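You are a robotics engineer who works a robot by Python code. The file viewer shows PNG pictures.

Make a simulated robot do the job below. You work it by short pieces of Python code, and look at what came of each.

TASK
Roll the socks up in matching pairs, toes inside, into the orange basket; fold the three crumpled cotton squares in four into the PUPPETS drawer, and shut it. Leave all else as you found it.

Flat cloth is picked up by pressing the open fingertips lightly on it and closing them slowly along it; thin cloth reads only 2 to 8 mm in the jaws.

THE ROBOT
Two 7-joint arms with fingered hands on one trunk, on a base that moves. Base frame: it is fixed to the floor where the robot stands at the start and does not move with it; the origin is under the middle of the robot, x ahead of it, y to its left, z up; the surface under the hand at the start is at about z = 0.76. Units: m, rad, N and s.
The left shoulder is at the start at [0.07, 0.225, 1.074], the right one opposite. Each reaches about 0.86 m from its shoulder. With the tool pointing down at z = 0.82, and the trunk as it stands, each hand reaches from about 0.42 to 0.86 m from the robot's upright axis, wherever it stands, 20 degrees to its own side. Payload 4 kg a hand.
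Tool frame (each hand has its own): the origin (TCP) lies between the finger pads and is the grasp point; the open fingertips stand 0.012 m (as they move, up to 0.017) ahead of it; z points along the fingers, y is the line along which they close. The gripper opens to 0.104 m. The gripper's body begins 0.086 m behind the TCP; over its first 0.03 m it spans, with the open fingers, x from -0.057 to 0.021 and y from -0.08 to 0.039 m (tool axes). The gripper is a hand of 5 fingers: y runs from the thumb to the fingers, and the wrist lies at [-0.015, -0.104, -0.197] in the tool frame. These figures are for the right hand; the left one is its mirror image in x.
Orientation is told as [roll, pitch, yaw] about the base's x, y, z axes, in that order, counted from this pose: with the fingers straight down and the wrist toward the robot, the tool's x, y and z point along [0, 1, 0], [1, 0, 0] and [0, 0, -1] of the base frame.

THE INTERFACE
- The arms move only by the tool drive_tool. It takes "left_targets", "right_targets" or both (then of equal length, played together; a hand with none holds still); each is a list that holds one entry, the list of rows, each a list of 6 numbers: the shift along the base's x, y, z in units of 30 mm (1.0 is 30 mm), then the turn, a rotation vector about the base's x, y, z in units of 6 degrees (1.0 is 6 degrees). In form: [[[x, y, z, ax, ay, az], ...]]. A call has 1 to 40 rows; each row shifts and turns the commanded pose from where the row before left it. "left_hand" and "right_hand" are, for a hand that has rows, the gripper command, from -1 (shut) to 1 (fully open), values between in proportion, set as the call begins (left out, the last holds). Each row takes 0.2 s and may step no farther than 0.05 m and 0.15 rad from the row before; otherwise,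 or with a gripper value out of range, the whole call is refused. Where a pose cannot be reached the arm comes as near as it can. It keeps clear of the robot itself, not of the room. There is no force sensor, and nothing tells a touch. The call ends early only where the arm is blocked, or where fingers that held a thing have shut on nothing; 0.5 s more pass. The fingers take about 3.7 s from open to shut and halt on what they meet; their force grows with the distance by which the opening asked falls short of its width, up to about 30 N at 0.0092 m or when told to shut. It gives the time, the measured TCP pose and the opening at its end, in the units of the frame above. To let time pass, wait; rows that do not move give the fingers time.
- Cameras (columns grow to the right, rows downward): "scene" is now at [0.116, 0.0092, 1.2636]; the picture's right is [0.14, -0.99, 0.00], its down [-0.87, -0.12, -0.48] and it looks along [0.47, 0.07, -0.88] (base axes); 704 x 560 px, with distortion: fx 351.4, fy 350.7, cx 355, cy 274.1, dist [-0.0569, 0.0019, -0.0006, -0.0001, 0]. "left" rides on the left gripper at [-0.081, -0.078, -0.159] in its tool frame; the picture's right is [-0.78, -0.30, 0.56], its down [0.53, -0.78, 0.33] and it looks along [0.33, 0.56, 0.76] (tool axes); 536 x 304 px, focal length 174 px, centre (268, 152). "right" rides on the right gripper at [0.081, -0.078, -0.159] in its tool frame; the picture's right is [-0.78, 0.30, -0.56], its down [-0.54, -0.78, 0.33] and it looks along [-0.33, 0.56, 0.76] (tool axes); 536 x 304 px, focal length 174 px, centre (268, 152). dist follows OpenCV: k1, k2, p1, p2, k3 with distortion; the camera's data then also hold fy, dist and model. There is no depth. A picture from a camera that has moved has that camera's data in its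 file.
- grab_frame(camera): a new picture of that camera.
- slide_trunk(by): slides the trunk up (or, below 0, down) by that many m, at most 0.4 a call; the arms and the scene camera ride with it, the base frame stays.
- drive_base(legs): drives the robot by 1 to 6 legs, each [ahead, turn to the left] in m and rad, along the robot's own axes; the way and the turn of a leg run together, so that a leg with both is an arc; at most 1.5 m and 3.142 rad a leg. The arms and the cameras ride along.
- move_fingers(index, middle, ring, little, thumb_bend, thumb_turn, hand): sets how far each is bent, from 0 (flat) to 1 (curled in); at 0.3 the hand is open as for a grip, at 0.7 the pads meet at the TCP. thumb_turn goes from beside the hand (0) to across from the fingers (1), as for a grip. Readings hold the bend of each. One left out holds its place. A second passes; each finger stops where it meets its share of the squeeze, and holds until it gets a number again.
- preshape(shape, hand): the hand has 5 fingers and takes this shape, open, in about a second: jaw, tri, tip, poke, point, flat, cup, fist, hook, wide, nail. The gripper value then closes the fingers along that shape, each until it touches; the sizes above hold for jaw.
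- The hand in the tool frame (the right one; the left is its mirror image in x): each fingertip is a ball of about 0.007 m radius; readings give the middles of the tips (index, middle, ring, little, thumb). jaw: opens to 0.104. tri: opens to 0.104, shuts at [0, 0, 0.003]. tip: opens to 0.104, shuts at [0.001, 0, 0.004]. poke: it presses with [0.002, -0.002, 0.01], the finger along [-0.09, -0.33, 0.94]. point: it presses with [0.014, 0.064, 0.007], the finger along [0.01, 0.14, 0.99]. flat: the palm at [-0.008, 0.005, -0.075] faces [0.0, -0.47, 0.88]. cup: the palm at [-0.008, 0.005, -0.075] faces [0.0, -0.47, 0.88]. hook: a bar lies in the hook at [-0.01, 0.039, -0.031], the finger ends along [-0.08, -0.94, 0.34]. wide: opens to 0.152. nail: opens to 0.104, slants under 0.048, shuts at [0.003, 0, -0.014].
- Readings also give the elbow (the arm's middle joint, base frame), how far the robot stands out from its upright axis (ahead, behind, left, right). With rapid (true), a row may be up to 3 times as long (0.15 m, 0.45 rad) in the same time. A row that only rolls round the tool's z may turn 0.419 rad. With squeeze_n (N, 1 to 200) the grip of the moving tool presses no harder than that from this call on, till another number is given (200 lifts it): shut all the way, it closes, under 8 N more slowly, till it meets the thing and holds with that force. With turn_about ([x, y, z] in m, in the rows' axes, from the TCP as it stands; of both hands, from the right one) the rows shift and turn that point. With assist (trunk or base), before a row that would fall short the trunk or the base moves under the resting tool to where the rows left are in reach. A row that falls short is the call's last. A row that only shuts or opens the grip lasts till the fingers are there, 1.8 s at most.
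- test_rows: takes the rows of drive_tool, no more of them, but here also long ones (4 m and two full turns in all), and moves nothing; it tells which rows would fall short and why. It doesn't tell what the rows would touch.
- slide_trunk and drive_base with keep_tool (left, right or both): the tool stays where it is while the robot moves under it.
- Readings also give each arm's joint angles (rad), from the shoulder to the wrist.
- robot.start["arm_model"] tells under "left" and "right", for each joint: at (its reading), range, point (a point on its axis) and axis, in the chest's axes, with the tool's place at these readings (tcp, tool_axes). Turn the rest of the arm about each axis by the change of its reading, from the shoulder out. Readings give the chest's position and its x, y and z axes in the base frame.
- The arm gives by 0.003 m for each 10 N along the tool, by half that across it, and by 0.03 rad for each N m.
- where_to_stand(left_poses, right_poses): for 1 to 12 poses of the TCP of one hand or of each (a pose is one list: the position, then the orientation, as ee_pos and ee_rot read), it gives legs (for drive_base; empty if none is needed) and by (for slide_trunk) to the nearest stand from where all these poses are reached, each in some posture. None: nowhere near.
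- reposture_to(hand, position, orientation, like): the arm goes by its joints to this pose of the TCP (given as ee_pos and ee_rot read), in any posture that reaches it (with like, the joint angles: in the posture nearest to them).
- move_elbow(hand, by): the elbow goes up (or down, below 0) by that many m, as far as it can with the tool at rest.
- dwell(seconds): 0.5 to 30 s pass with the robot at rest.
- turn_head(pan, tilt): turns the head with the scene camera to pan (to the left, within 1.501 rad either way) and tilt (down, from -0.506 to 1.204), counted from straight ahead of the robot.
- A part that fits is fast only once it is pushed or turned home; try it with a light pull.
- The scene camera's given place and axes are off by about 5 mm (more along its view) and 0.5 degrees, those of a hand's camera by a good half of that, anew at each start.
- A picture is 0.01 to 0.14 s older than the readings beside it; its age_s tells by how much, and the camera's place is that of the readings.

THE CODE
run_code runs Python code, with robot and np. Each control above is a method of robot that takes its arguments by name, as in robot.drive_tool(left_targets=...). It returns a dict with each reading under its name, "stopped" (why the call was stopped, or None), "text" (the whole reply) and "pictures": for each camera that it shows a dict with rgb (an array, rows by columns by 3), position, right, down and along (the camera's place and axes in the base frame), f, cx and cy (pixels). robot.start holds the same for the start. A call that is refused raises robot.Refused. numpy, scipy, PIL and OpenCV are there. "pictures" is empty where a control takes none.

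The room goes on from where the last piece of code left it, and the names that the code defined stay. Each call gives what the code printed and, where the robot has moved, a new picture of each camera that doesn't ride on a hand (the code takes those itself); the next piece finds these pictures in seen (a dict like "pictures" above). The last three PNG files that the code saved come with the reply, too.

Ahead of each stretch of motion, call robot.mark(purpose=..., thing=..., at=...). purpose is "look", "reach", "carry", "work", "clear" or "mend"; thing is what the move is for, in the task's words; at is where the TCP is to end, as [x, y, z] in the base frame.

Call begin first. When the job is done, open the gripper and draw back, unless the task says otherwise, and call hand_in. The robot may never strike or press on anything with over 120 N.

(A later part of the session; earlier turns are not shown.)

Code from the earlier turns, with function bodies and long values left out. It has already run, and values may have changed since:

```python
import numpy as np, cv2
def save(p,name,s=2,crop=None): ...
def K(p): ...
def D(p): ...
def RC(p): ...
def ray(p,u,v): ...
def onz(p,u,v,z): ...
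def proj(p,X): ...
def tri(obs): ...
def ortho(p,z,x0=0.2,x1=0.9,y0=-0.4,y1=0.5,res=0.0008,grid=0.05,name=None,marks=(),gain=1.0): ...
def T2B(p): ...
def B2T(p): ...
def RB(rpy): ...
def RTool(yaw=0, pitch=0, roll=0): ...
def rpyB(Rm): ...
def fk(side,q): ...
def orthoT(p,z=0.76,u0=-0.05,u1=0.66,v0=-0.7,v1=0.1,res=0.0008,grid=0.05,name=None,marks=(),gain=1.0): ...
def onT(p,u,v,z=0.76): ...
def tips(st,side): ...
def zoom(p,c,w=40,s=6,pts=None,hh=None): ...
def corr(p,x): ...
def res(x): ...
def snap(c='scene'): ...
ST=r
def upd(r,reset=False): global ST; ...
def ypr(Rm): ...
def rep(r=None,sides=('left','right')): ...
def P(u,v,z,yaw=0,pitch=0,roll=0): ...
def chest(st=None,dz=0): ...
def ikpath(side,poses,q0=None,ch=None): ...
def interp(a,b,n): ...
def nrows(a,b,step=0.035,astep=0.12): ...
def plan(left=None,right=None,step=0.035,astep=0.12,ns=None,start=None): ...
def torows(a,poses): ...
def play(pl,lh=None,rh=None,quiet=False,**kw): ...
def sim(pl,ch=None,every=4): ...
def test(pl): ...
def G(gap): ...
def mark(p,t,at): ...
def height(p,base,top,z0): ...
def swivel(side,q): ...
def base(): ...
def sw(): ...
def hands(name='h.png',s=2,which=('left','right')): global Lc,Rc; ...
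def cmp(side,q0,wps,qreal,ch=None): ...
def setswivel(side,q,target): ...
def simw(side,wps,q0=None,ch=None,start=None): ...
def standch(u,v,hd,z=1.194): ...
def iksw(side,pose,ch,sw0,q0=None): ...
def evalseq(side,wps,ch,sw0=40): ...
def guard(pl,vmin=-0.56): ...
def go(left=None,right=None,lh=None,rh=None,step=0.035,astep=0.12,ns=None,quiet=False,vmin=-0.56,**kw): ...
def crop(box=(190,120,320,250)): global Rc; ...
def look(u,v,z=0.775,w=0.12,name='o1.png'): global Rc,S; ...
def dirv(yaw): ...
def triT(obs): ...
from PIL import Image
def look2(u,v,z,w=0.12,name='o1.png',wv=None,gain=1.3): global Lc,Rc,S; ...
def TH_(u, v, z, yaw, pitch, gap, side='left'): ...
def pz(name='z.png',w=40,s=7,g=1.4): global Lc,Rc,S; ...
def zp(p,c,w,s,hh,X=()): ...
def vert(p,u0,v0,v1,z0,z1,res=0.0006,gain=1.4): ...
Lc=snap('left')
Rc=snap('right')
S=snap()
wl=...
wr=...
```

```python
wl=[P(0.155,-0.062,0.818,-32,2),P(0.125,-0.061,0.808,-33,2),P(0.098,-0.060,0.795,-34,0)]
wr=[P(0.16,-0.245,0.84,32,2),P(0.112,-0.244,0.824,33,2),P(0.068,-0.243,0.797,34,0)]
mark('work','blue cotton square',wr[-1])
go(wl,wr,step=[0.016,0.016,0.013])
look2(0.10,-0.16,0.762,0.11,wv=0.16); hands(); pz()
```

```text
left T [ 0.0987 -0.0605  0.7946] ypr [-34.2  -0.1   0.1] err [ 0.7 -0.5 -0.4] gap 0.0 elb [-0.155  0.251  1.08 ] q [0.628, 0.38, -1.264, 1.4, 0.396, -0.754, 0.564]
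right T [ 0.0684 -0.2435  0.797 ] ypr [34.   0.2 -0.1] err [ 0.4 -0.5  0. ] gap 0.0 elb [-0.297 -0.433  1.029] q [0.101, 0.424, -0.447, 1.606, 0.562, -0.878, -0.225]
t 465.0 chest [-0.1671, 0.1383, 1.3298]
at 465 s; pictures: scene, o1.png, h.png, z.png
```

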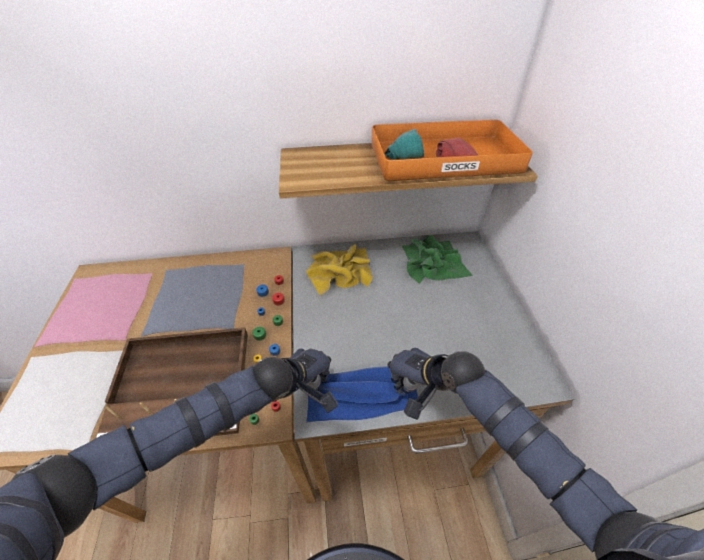

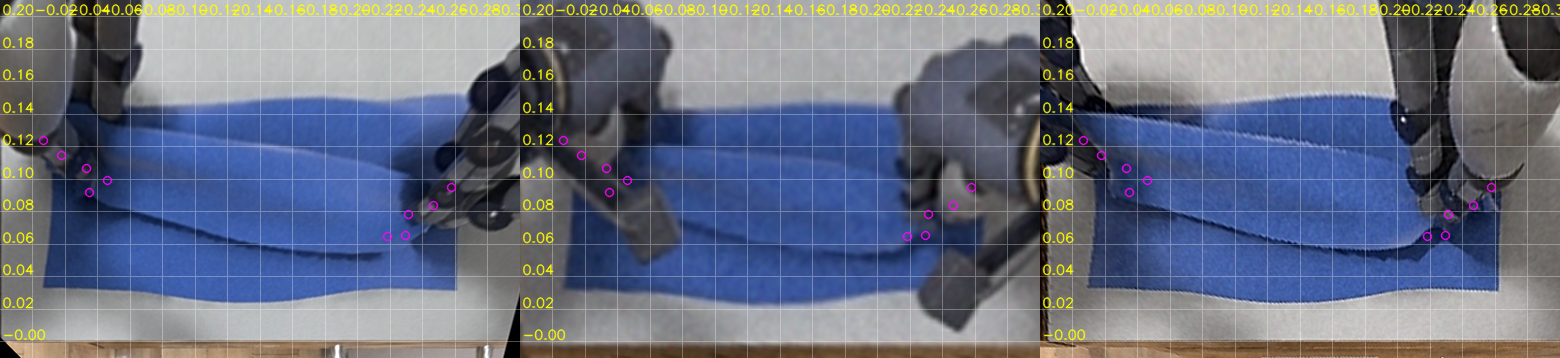

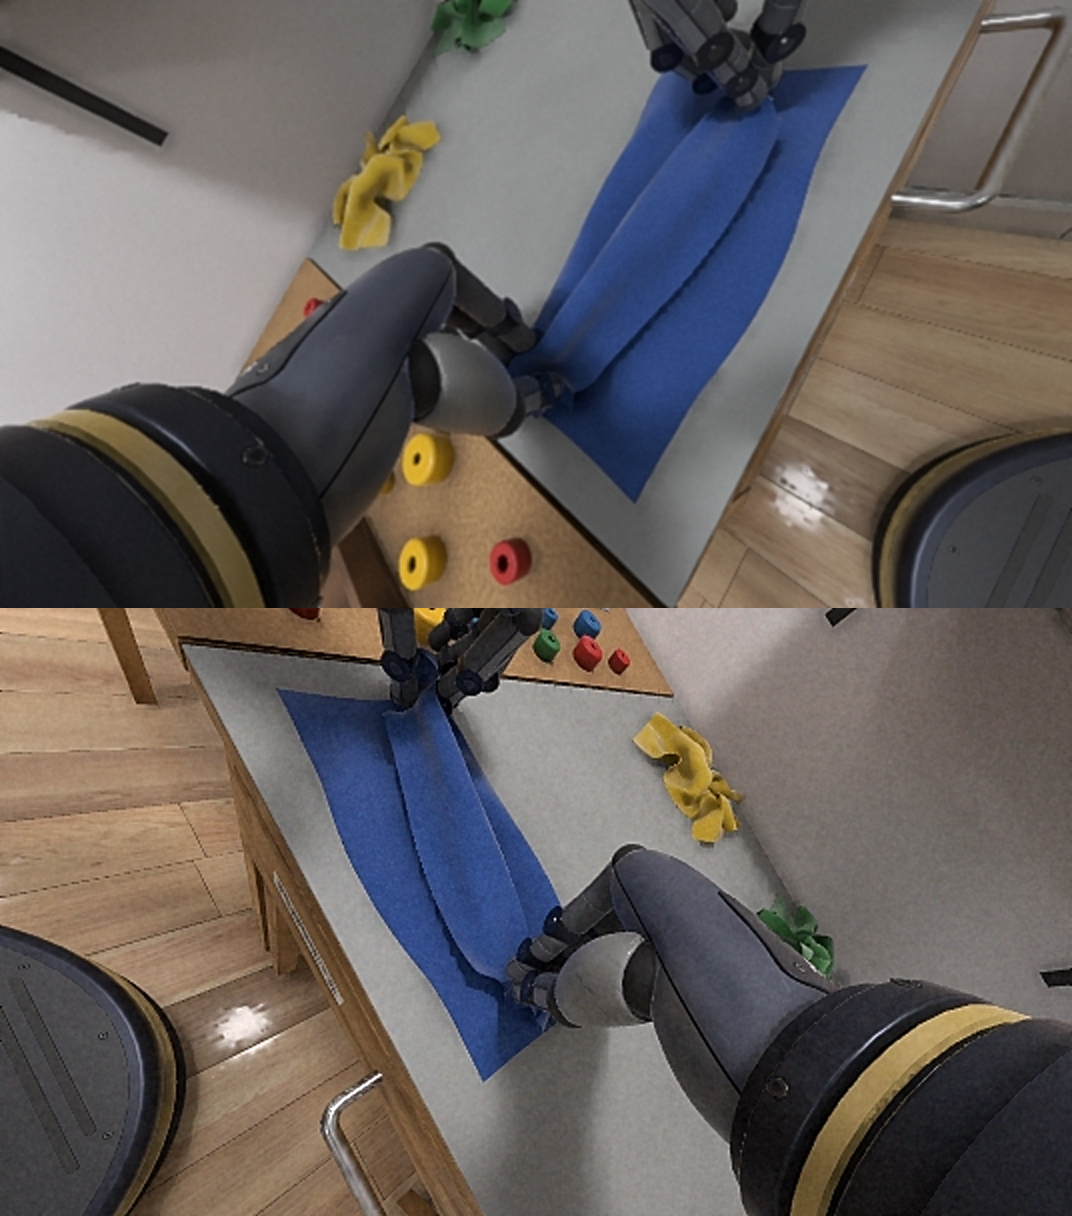

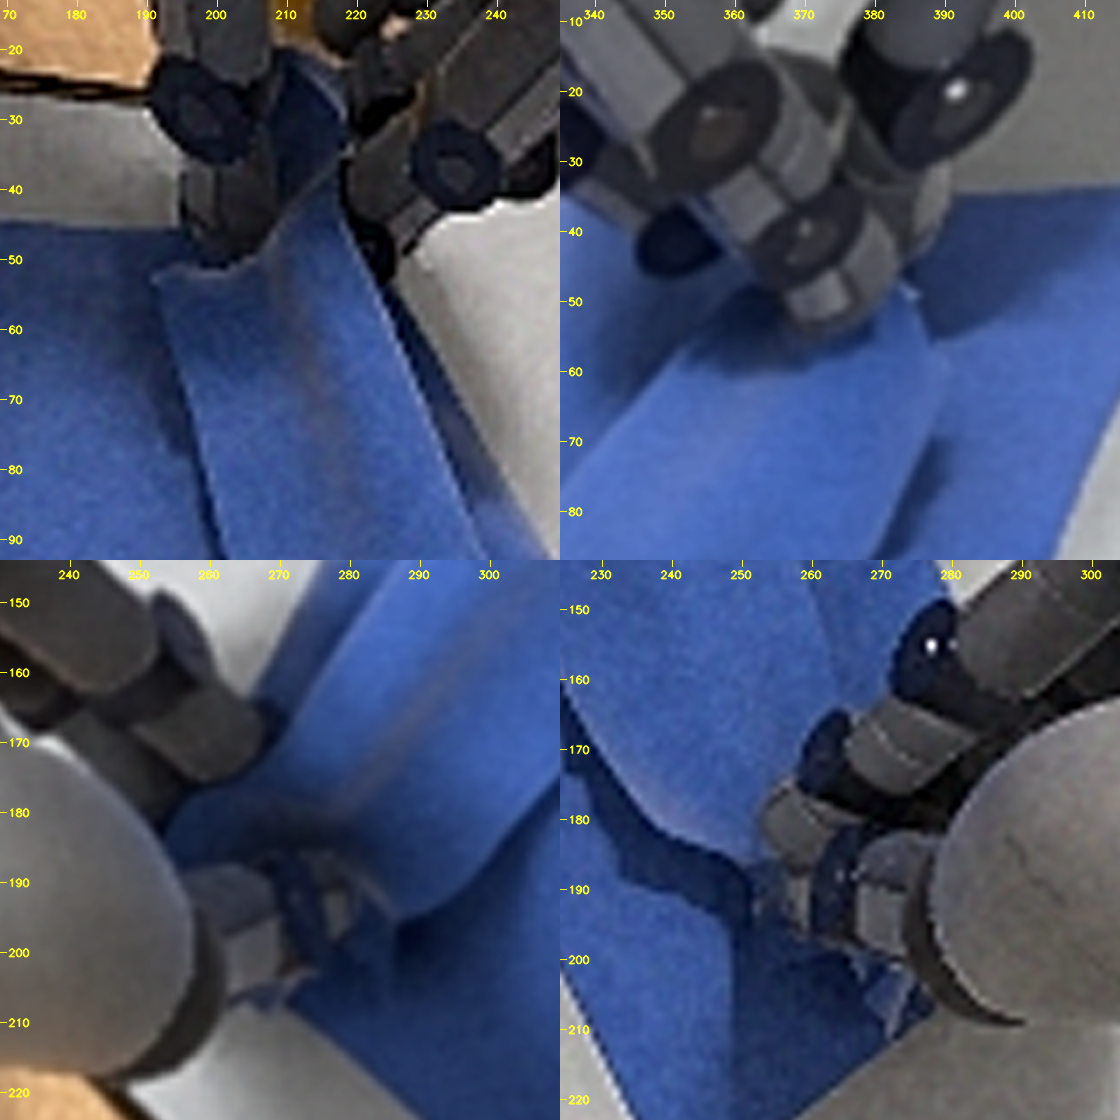

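```python
go([P(0.104,-0.061,0.783,-28,-1),P(0.105,-0.061,0.7745,-24,-1)],[P(0.069,-0.2435,0.783,39,-1),P(0.069,-0.2435,0.7745,42,-1)],step=[0.008,0.005])
look2(0.10,-0.16,0.762,0.11,wv=0.16,name='o0.png')
go([P(0.098,-0.058,0.7735,-22,-1)],[P(0.058,-0.2535,0.7735,44,-1)],lh=G(0.032),rh=G(0.032),ns=[6])
print(ST['left_fingertips'],ST['right_fingertips'])
look2(0.10,-0.16,0.762,0.11,wv=0.16); hands()
```

```text
left T [ 0.1058 -0.0623  0.7766] ypr [-24.1  -1.    0. ] err [ 0.8 -1.3  2.1] gap 0.0 elb [-0.162  0.228  1.067] q [0.586, 0.305, -1.22, 1.314, 0.251, -0.812, 0.747]
right T [ 0.0694 -0.244   0.7759] ypr [42.  -0.8 -0.1] err [ 0.4 -0.5  1.4] gap 0.0 elb [-0.278 -0.439  1.036] q [0.169, 0.452, -0.517, 1.485, 0.726, -0.836, -0.421]
t 466.3 chest [-0.1684, 0.1381, 1.3296]
left T [ 0.0992 -0.0587  0.7733] ypr [-22.3  -1.    0. ] err [ 1.2 -0.7 -0.2] gap 0.0325 elb [-0.169  0.23   1.062] q [0.559, 0.314, -1.206, 1.339, 0.206, -0.833, 0.789]
right T [ 0.0583 -0.2536  0.7738] ypr [44.  -0.8 -0.1] err [ 0.3 -0.1  0.3] gap 0.0315 elb [-0.285 -0.451  1.039] q [0.147, 0.49, -0.52, 1.508, 0.775, -0.826, -0.468]
t 468.1 chest [-0.1673, 0.1382, 1.3295]
[[-0.0066, 0.023, 0.0038], [0.0111, 0.0227, 0.0038], [0.027, 0.0243, 0.0], [0.0431, 0.0248, -0.012], [-0.0002, -0.0237, 0.0025]] [[0.006, 0.0231, 0.0039], [-0.0111, 0.023, 0.0036], [-0.0269, 0.0248, 0.0003], [-0.0425, 0.0248, -0.0125], [-0.0003, -0.0234, 0.0031]]
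at 468 s; pictures: scene, o0.png, o1.png, h.png
```

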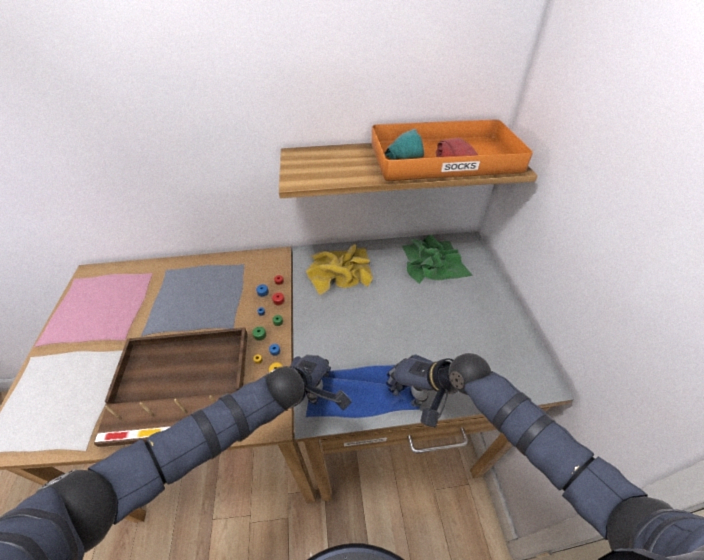

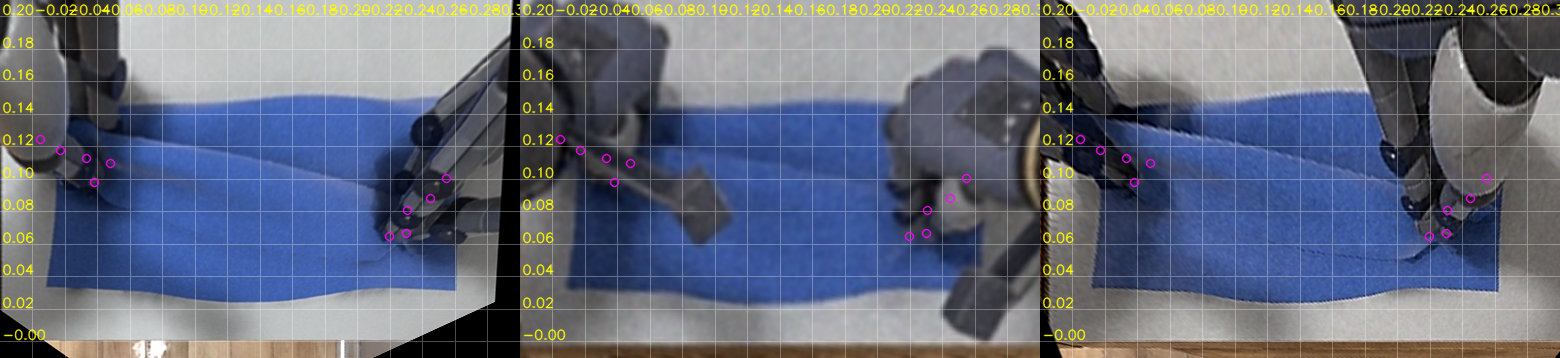

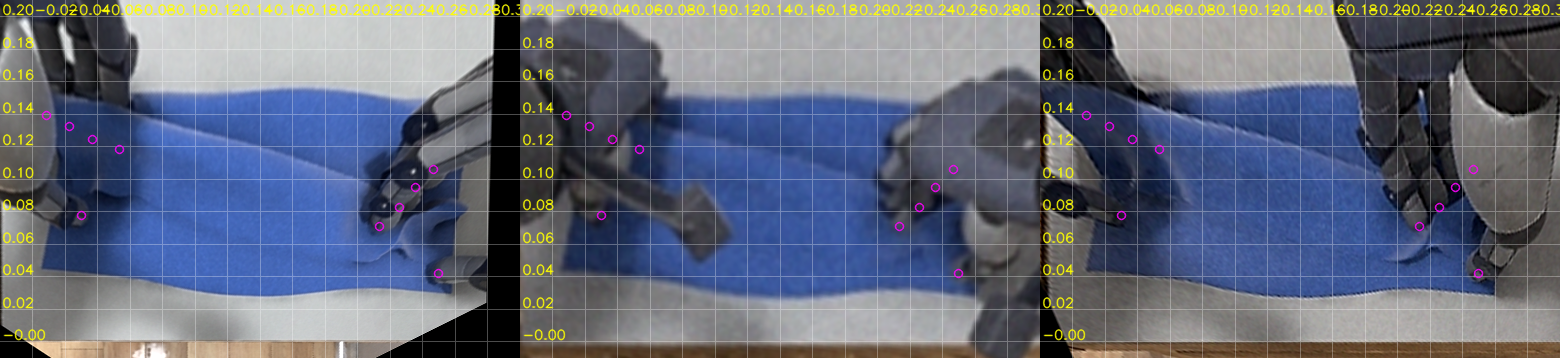

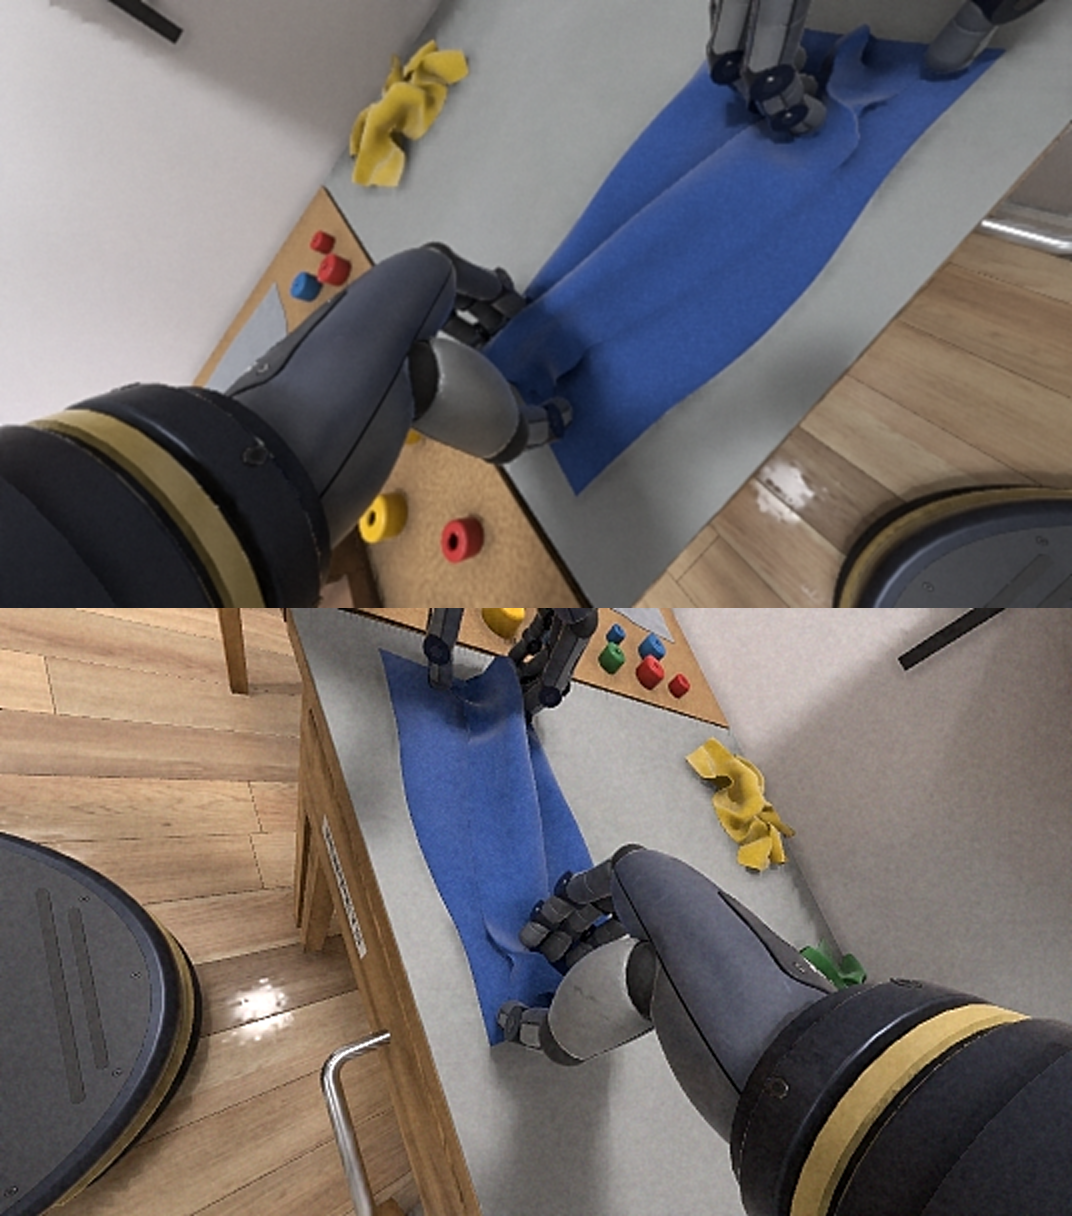

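```python
Lc=snap('left'); Rc=snap('right')
Image.fromarray(np.vstack([np.hstack([zp(Lc,(285,195),50,7,45),zp(Rc,(240,45),50,7,45)]),np.hstack([zp(Lc,(440,48),70,5,63),zp(Rc,(265,185),50,7,45)])])).save('z.png')
kw=dict(u0=0.02,u1=0.17,v0=-0.14,v1=-0.01,res=0.0003,grid=0.02)
kw2=dict(u0=0.0,u1=0.15,v0=-0.30,v1=-0.17,res=0.0003,grid=0.02)
ims=[orthoT(Lc,0.763,gain=2.2,**kw),orthoT(Rc,0.763,gain=2.2,**kw),orthoT(Lc,0.763,gain=2.0,**kw2),orthoT(Rc,0.763,gain=2.0,**kw2)]
h=min(i.shape[0] for i in ims); Image.fromarray(np.hstack([i[:h] for i in ims])).save('o1.png')
```

```text
at 468 s; pictures: z.png, o1.png
```

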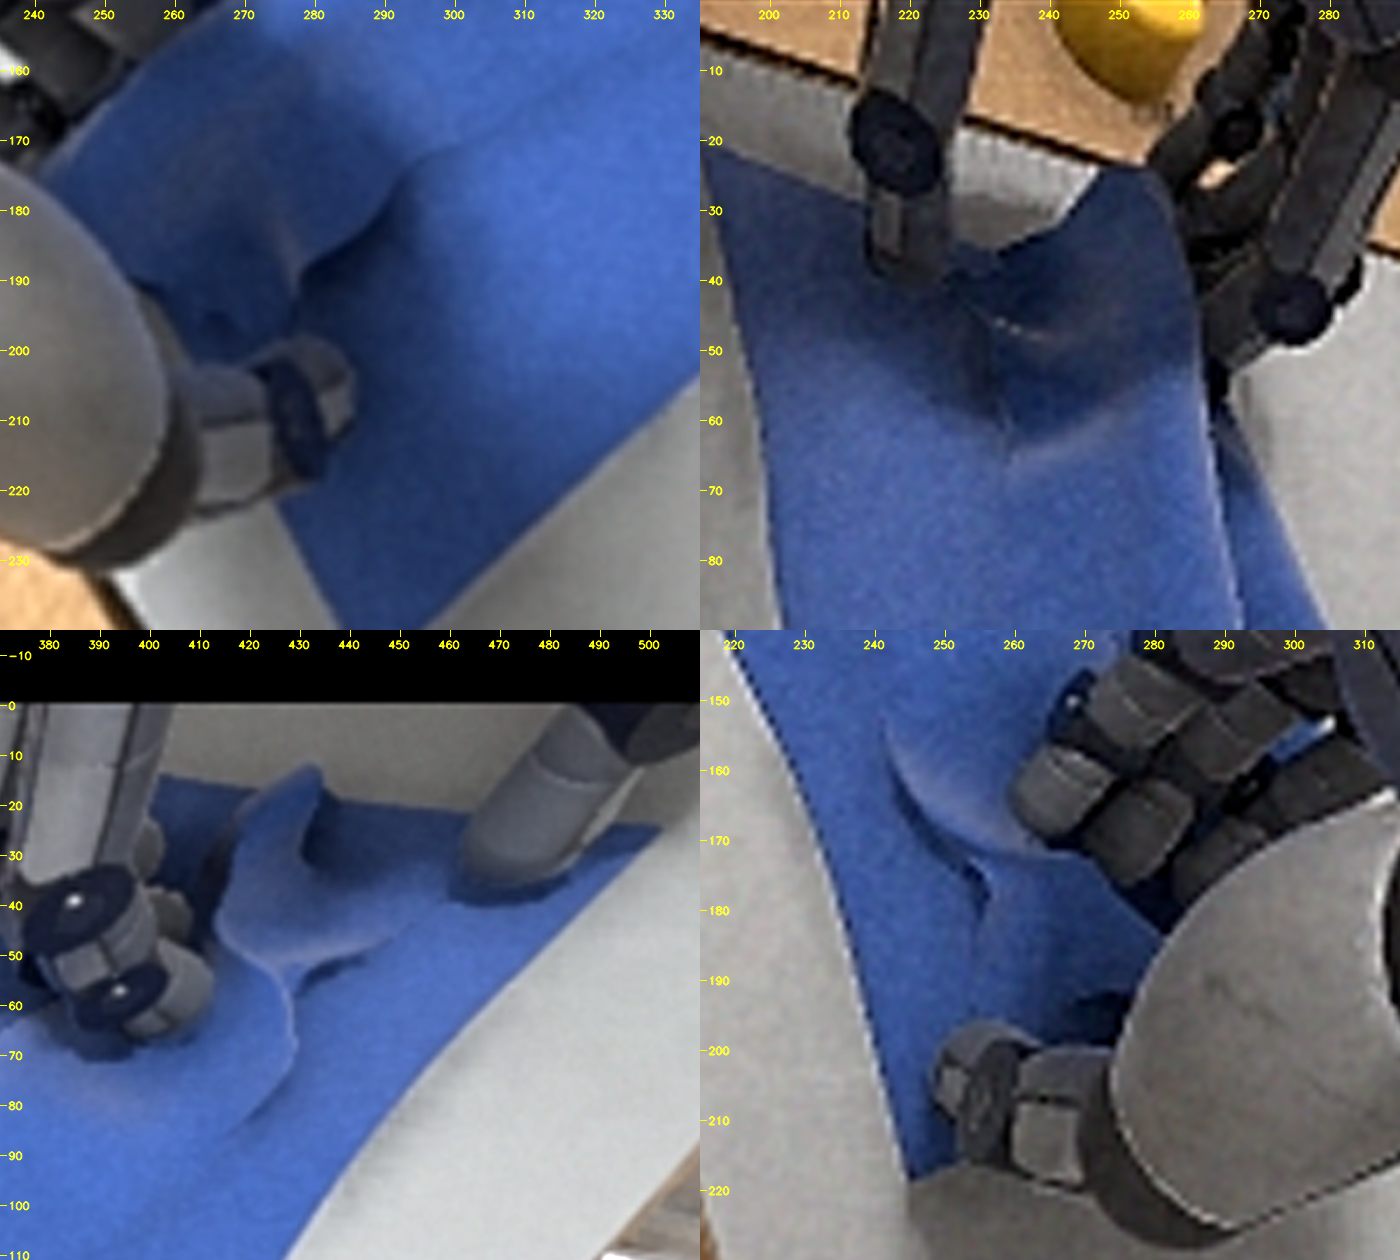

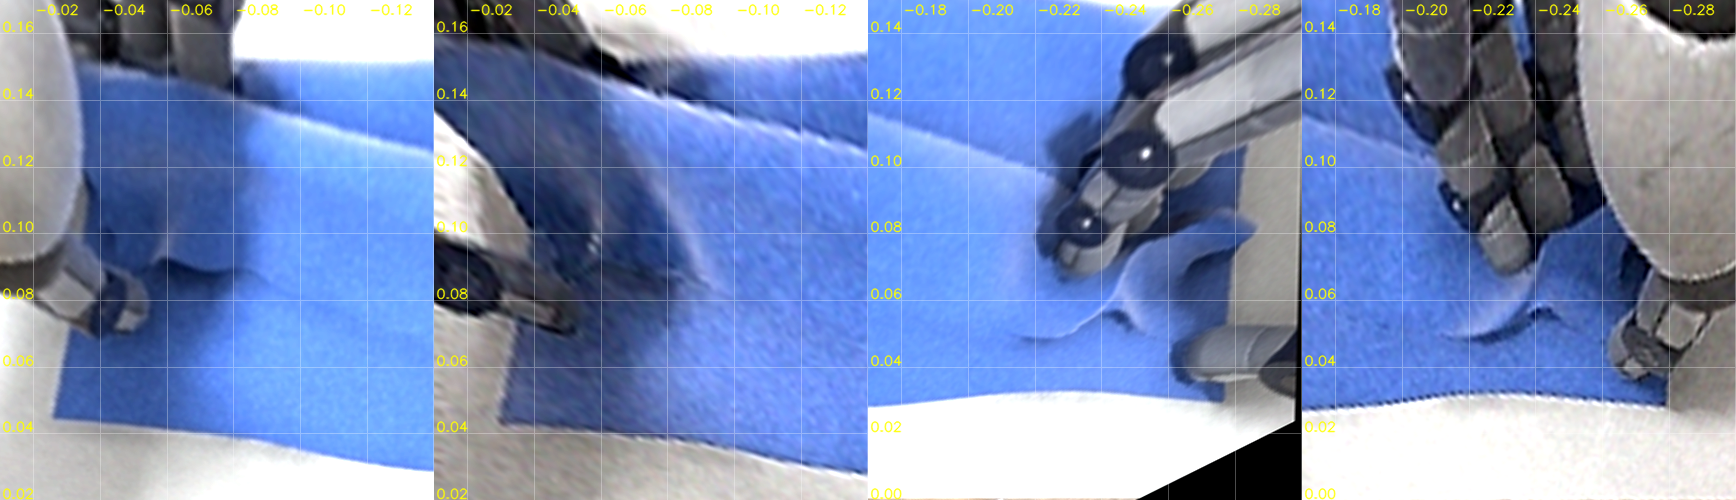

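```python
go([P(0.102,-0.0587,0.779,-22,1),P(0.107,-0.0586,0.779,-22,1),P(0.107,-0.0586,0.7708,-22,0.5)],[P(0.061,-0.2505,0.779,44,1),P(0.0654,-0.246,0.779,44,1),P(0.0654,-0.246,0.7708,44,0.5)],lh=G(0.02),rh=G(0.014),ns=[1,3,3])
print(ST['left_fingertips'],ST['right_fingertips'])
look2(0.10,-0.16,0.762,0.11,wv=0.16,name='o0.png',gain=1.8)
go([P(0.098,-0.055,0.7708,-22,0.5),P(0.0885,-0.051,0.7708,-22,0.5)],[P(0.058,-0.253,0.7708,44,0.5),P(0.058,-0.253,0.7708,44,0.5)],lh=G(0.06),rh=G(0.034),ns=[3,4])
print(ST['left_fingertips'],ST['right_fingertips'])
look2(0.10,-0.16,0.762,0.11,wv=0.16,gain=1.8); hands()
```

```text
left T [ 0.1079 -0.0599  0.7727] ypr [-22.3   0.4   0. ] err [ 0.9 -1.3  1.9] gap 0.0203 elb [-0.168  0.227  1.062] q [0.559, 0.302, -1.197, 1.309, 0.188, -0.798, 0.789]
right T [ 0.0666 -0.2458  0.773 ] ypr [44.   0.7 -0.3] err [1.2 0.2 2.2] gap 0.0133 elb [-0.28  -0.445  1.038] q [0.161, 0.471, -0.525, 1.48, 0.785, -0.796, -0.487]
t 470.1 chest [-0.1683, 0.1384, 1.3296]
[[-0.0061, 0.0172, 0.004], [0.011, 0.0171, 0.0041], [0.0277, 0.0164, -0.0003], [0.0417, 0.0191, -0.0122], [0.0002, -0.0177, 0.0034]] [[0.0059, 0.0134, 0.0038], [-0.0111, 0.0142, 0.0041], [-0.0273, 0.0151, 0.0007], [-0.0432, 0.0176, -0.0113], [0.0009, -0.0139, 0.0031]]
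left T [ 0.0893 -0.0527  0.7723] ypr [-22.3   0.3   0. ] err [ 0.8 -1.7  1.5] gap 0.0335 elb [-0.181  0.239  1.058] q [0.518, 0.342, -1.192, 1.388, 0.155, -0.82, 0.81]
right T [ 0.0594 -0.2526  0.7722] ypr [44.   0.7 -0.3] err [1.4 0.4 1.4] gap 0.0226 elb [-0.287 -0.451  1.039] q [0.138, 0.492, -0.518, 1.501, 0.796, -0.789, -0.492]
t 472.0 chest [-0.1679, 0.1383, 1.3295]
[[-0.006, 0.0182, 0.0026], [0.0108, 0.0263, 0.004], [0.0275, 0.0186, -0.0002], [0.0433, 0.0203, -0.0114], [-0.0012, -0.022, 0.0013]] [[0.0055, 0.0166, 0.0035], [-0.0101, 0.0175, 0.0027], [-0.0269, 0.0134, 0.0006], [-0.0429, 0.0157, -0.0115], [-0.0007, -0.0148, 0.0016]]
at 472 s; pictures: scene, o0.png, o1.png, h.png
```

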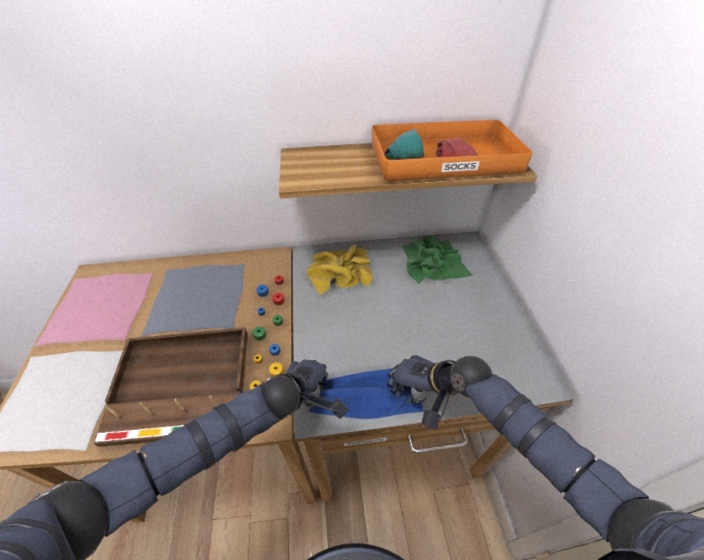

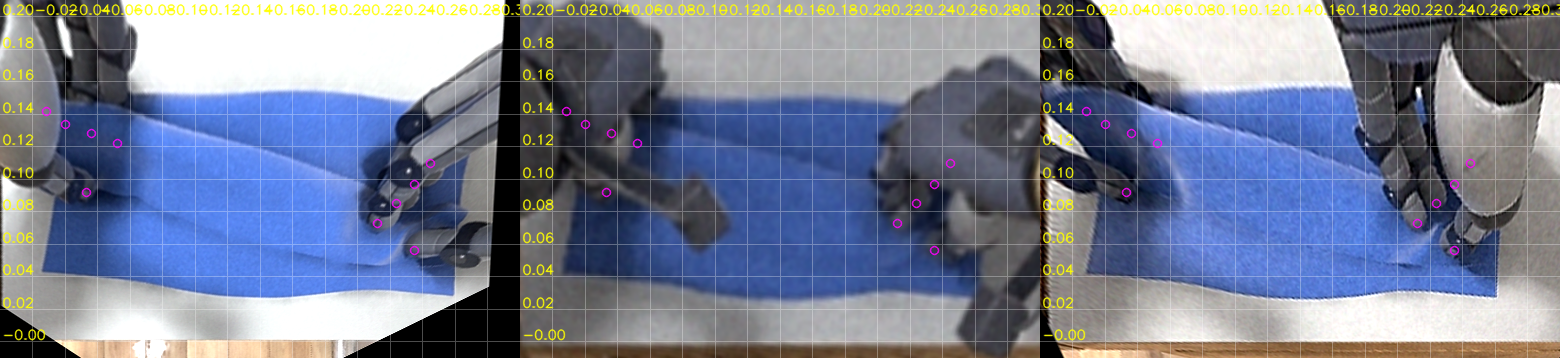

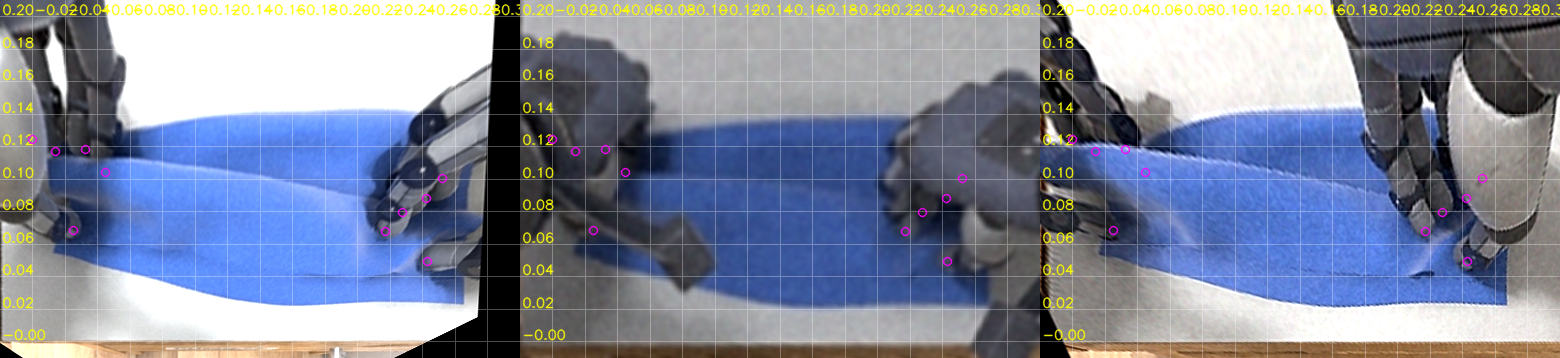

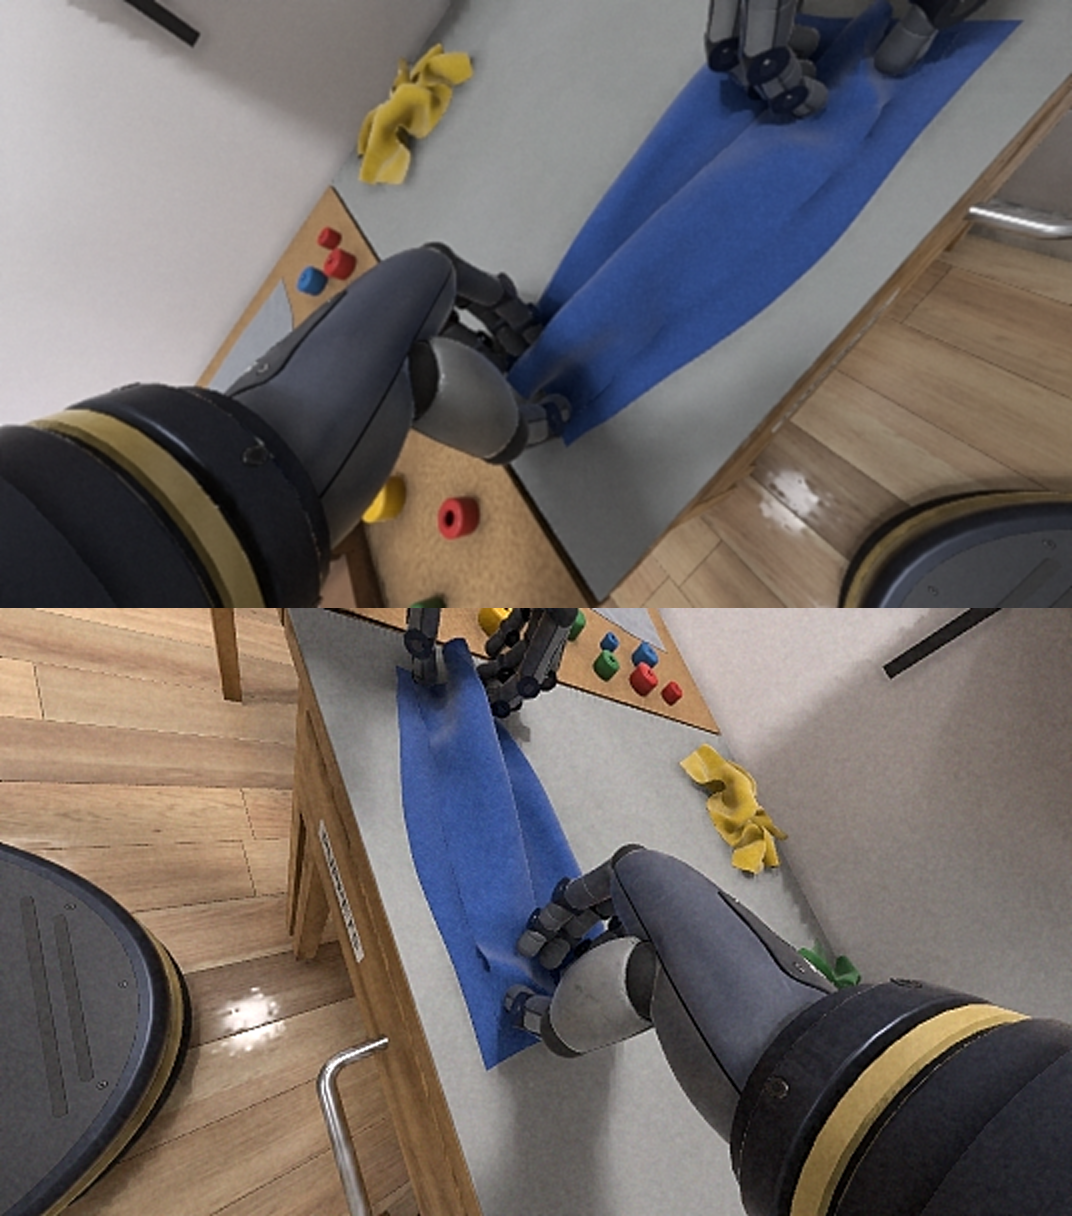

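```python
r=robot.grab_frame(camera='left'); print(r['text'][:700])
Lc=snap('left'); Rc=snap('right')
Image.fromarray(np.vstack([np.hstack([zp(Lc,(285,195),50,7,45),zp(Rc,(230,45),50,7,45)]),np.hstack([zp(Lc,(440,48),70,5,63),zp(Rc,(265,185),50,7,45)])])).save('z.png')
```

```text
taken
at 472 s; pictures: z.png
```

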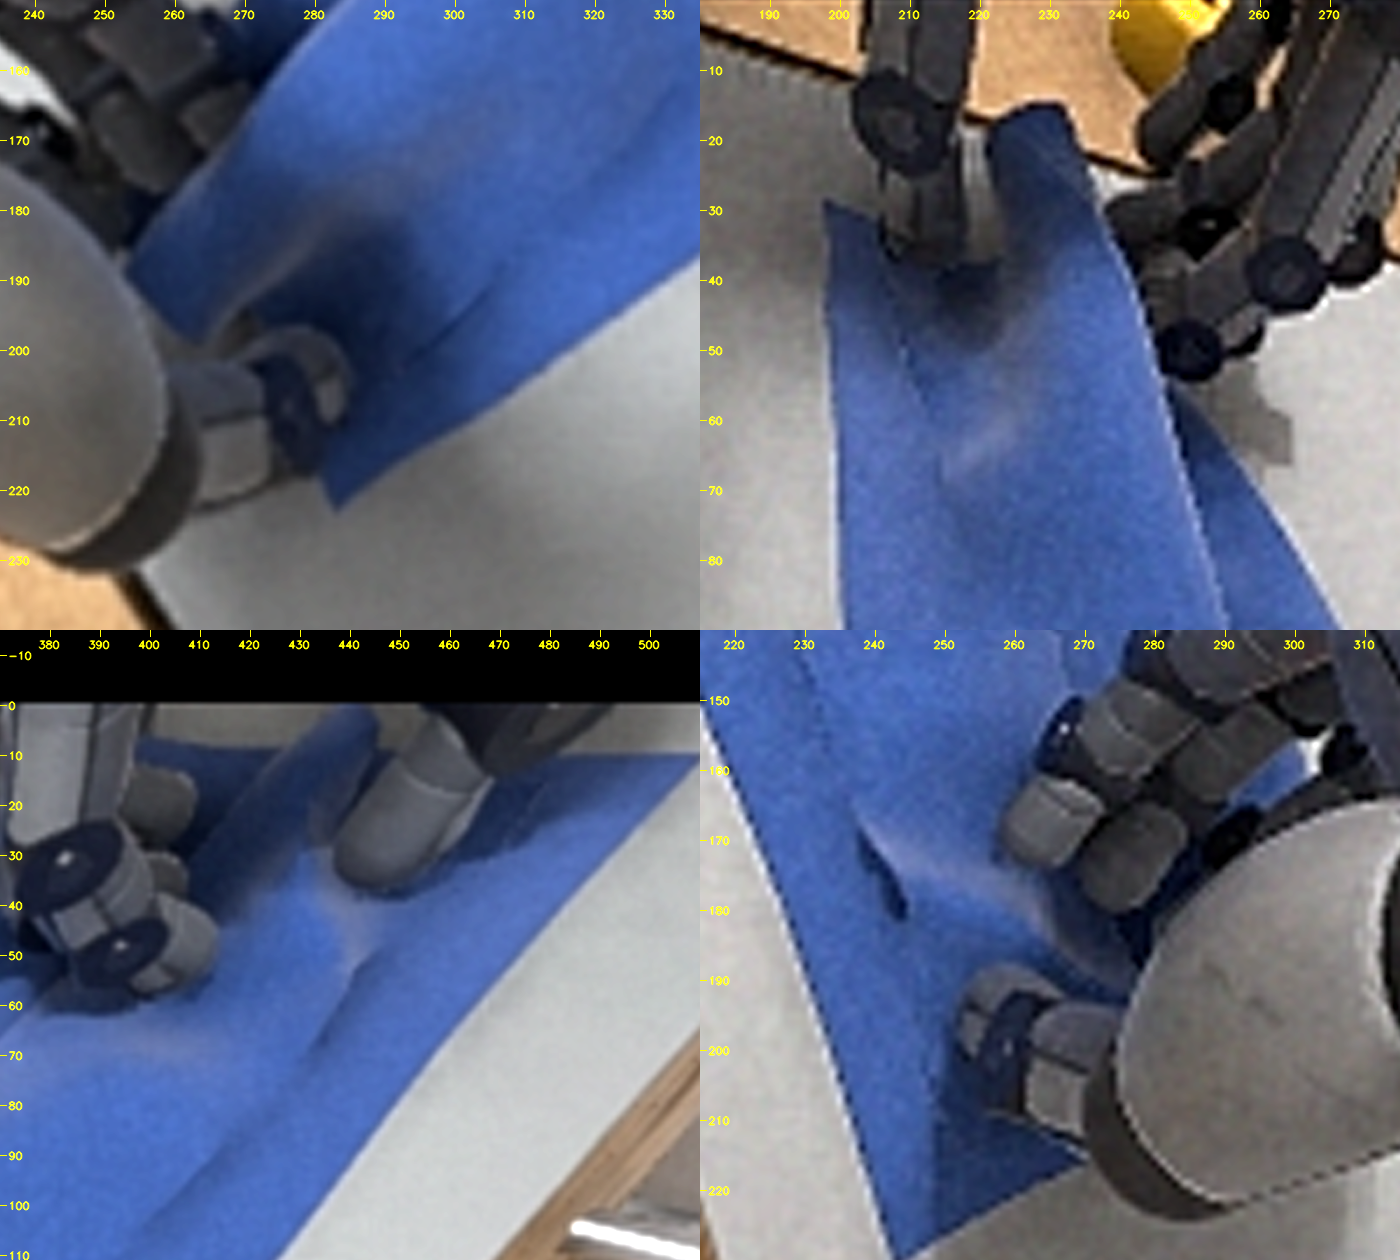

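```python
mark('mend','blue cotton square',P(0.085,-0.21,0.78))
go([P(0.0885,-0.052,0.783,-22,0.5),P(0.0885,-0.052,0.80,-24,0.5)],[P(0.059,-0.253,0.785,44,0.5),P(0.072,-0.232,0.803,34,0.5)],lh=G(0.034),rh=G(0.028),step=0.012)
print(ST['left_fingertips'],ST['right_fingertips'])
look2(0.09,-0.16,0.762,0.10,wv=0.16,gain=1.6); hands()
Image.fromarray(np.vstack([np.hstack([zp(Lc,(285,195),50,7,45),zp(Rc,(220,65),50,7,45)]),np.hstack([zp(Lc,(400,75),70,5,63),zp(Rc,(250,195),50,7,45)])])).save('z.png')
```

```text
left T [ 0.0889 -0.0525  0.7995] ypr [-24.2   0.3   0. ] err [ 0.4 -0.5 -0.5] gap 0.0346 elb [-0.176  0.252  1.065] q [0.543, 0.382, -1.19, 1.484, 0.213, -0.88, 0.766]
right T [ 0.0728 -0.2323  0.8031] ypr [33.8  0.4 -0.1] err [ 0.8 -0.3  0.1] gap 0.0294 elb [-0.291 -0.427  1.027] q [0.119, 0.408, -0.459, 1.613, 0.538, -0.895, -0.197]
t 473.7 chest [-0.1673, 0.1386, 1.3295]
[[-0.0066, 0.0238, 0.0041], [0.0104, 0.0239, 0.0041], [0.028, 0.0244, 0.001], [0.0415, 0.0261, -0.0125], [-0.0003, -0.0248, 0.001]] [[0.0059, 0.0213, 0.004], [-0.0111, 0.0217, 0.0039], [-0.0267, 0.0211, -0.0001], [-0.0423, 0.0243, -0.0122], [0.0001, -0.0226, 0.0033]]
at 474 s; pictures: scene, o1.png, h.png, z.png
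```

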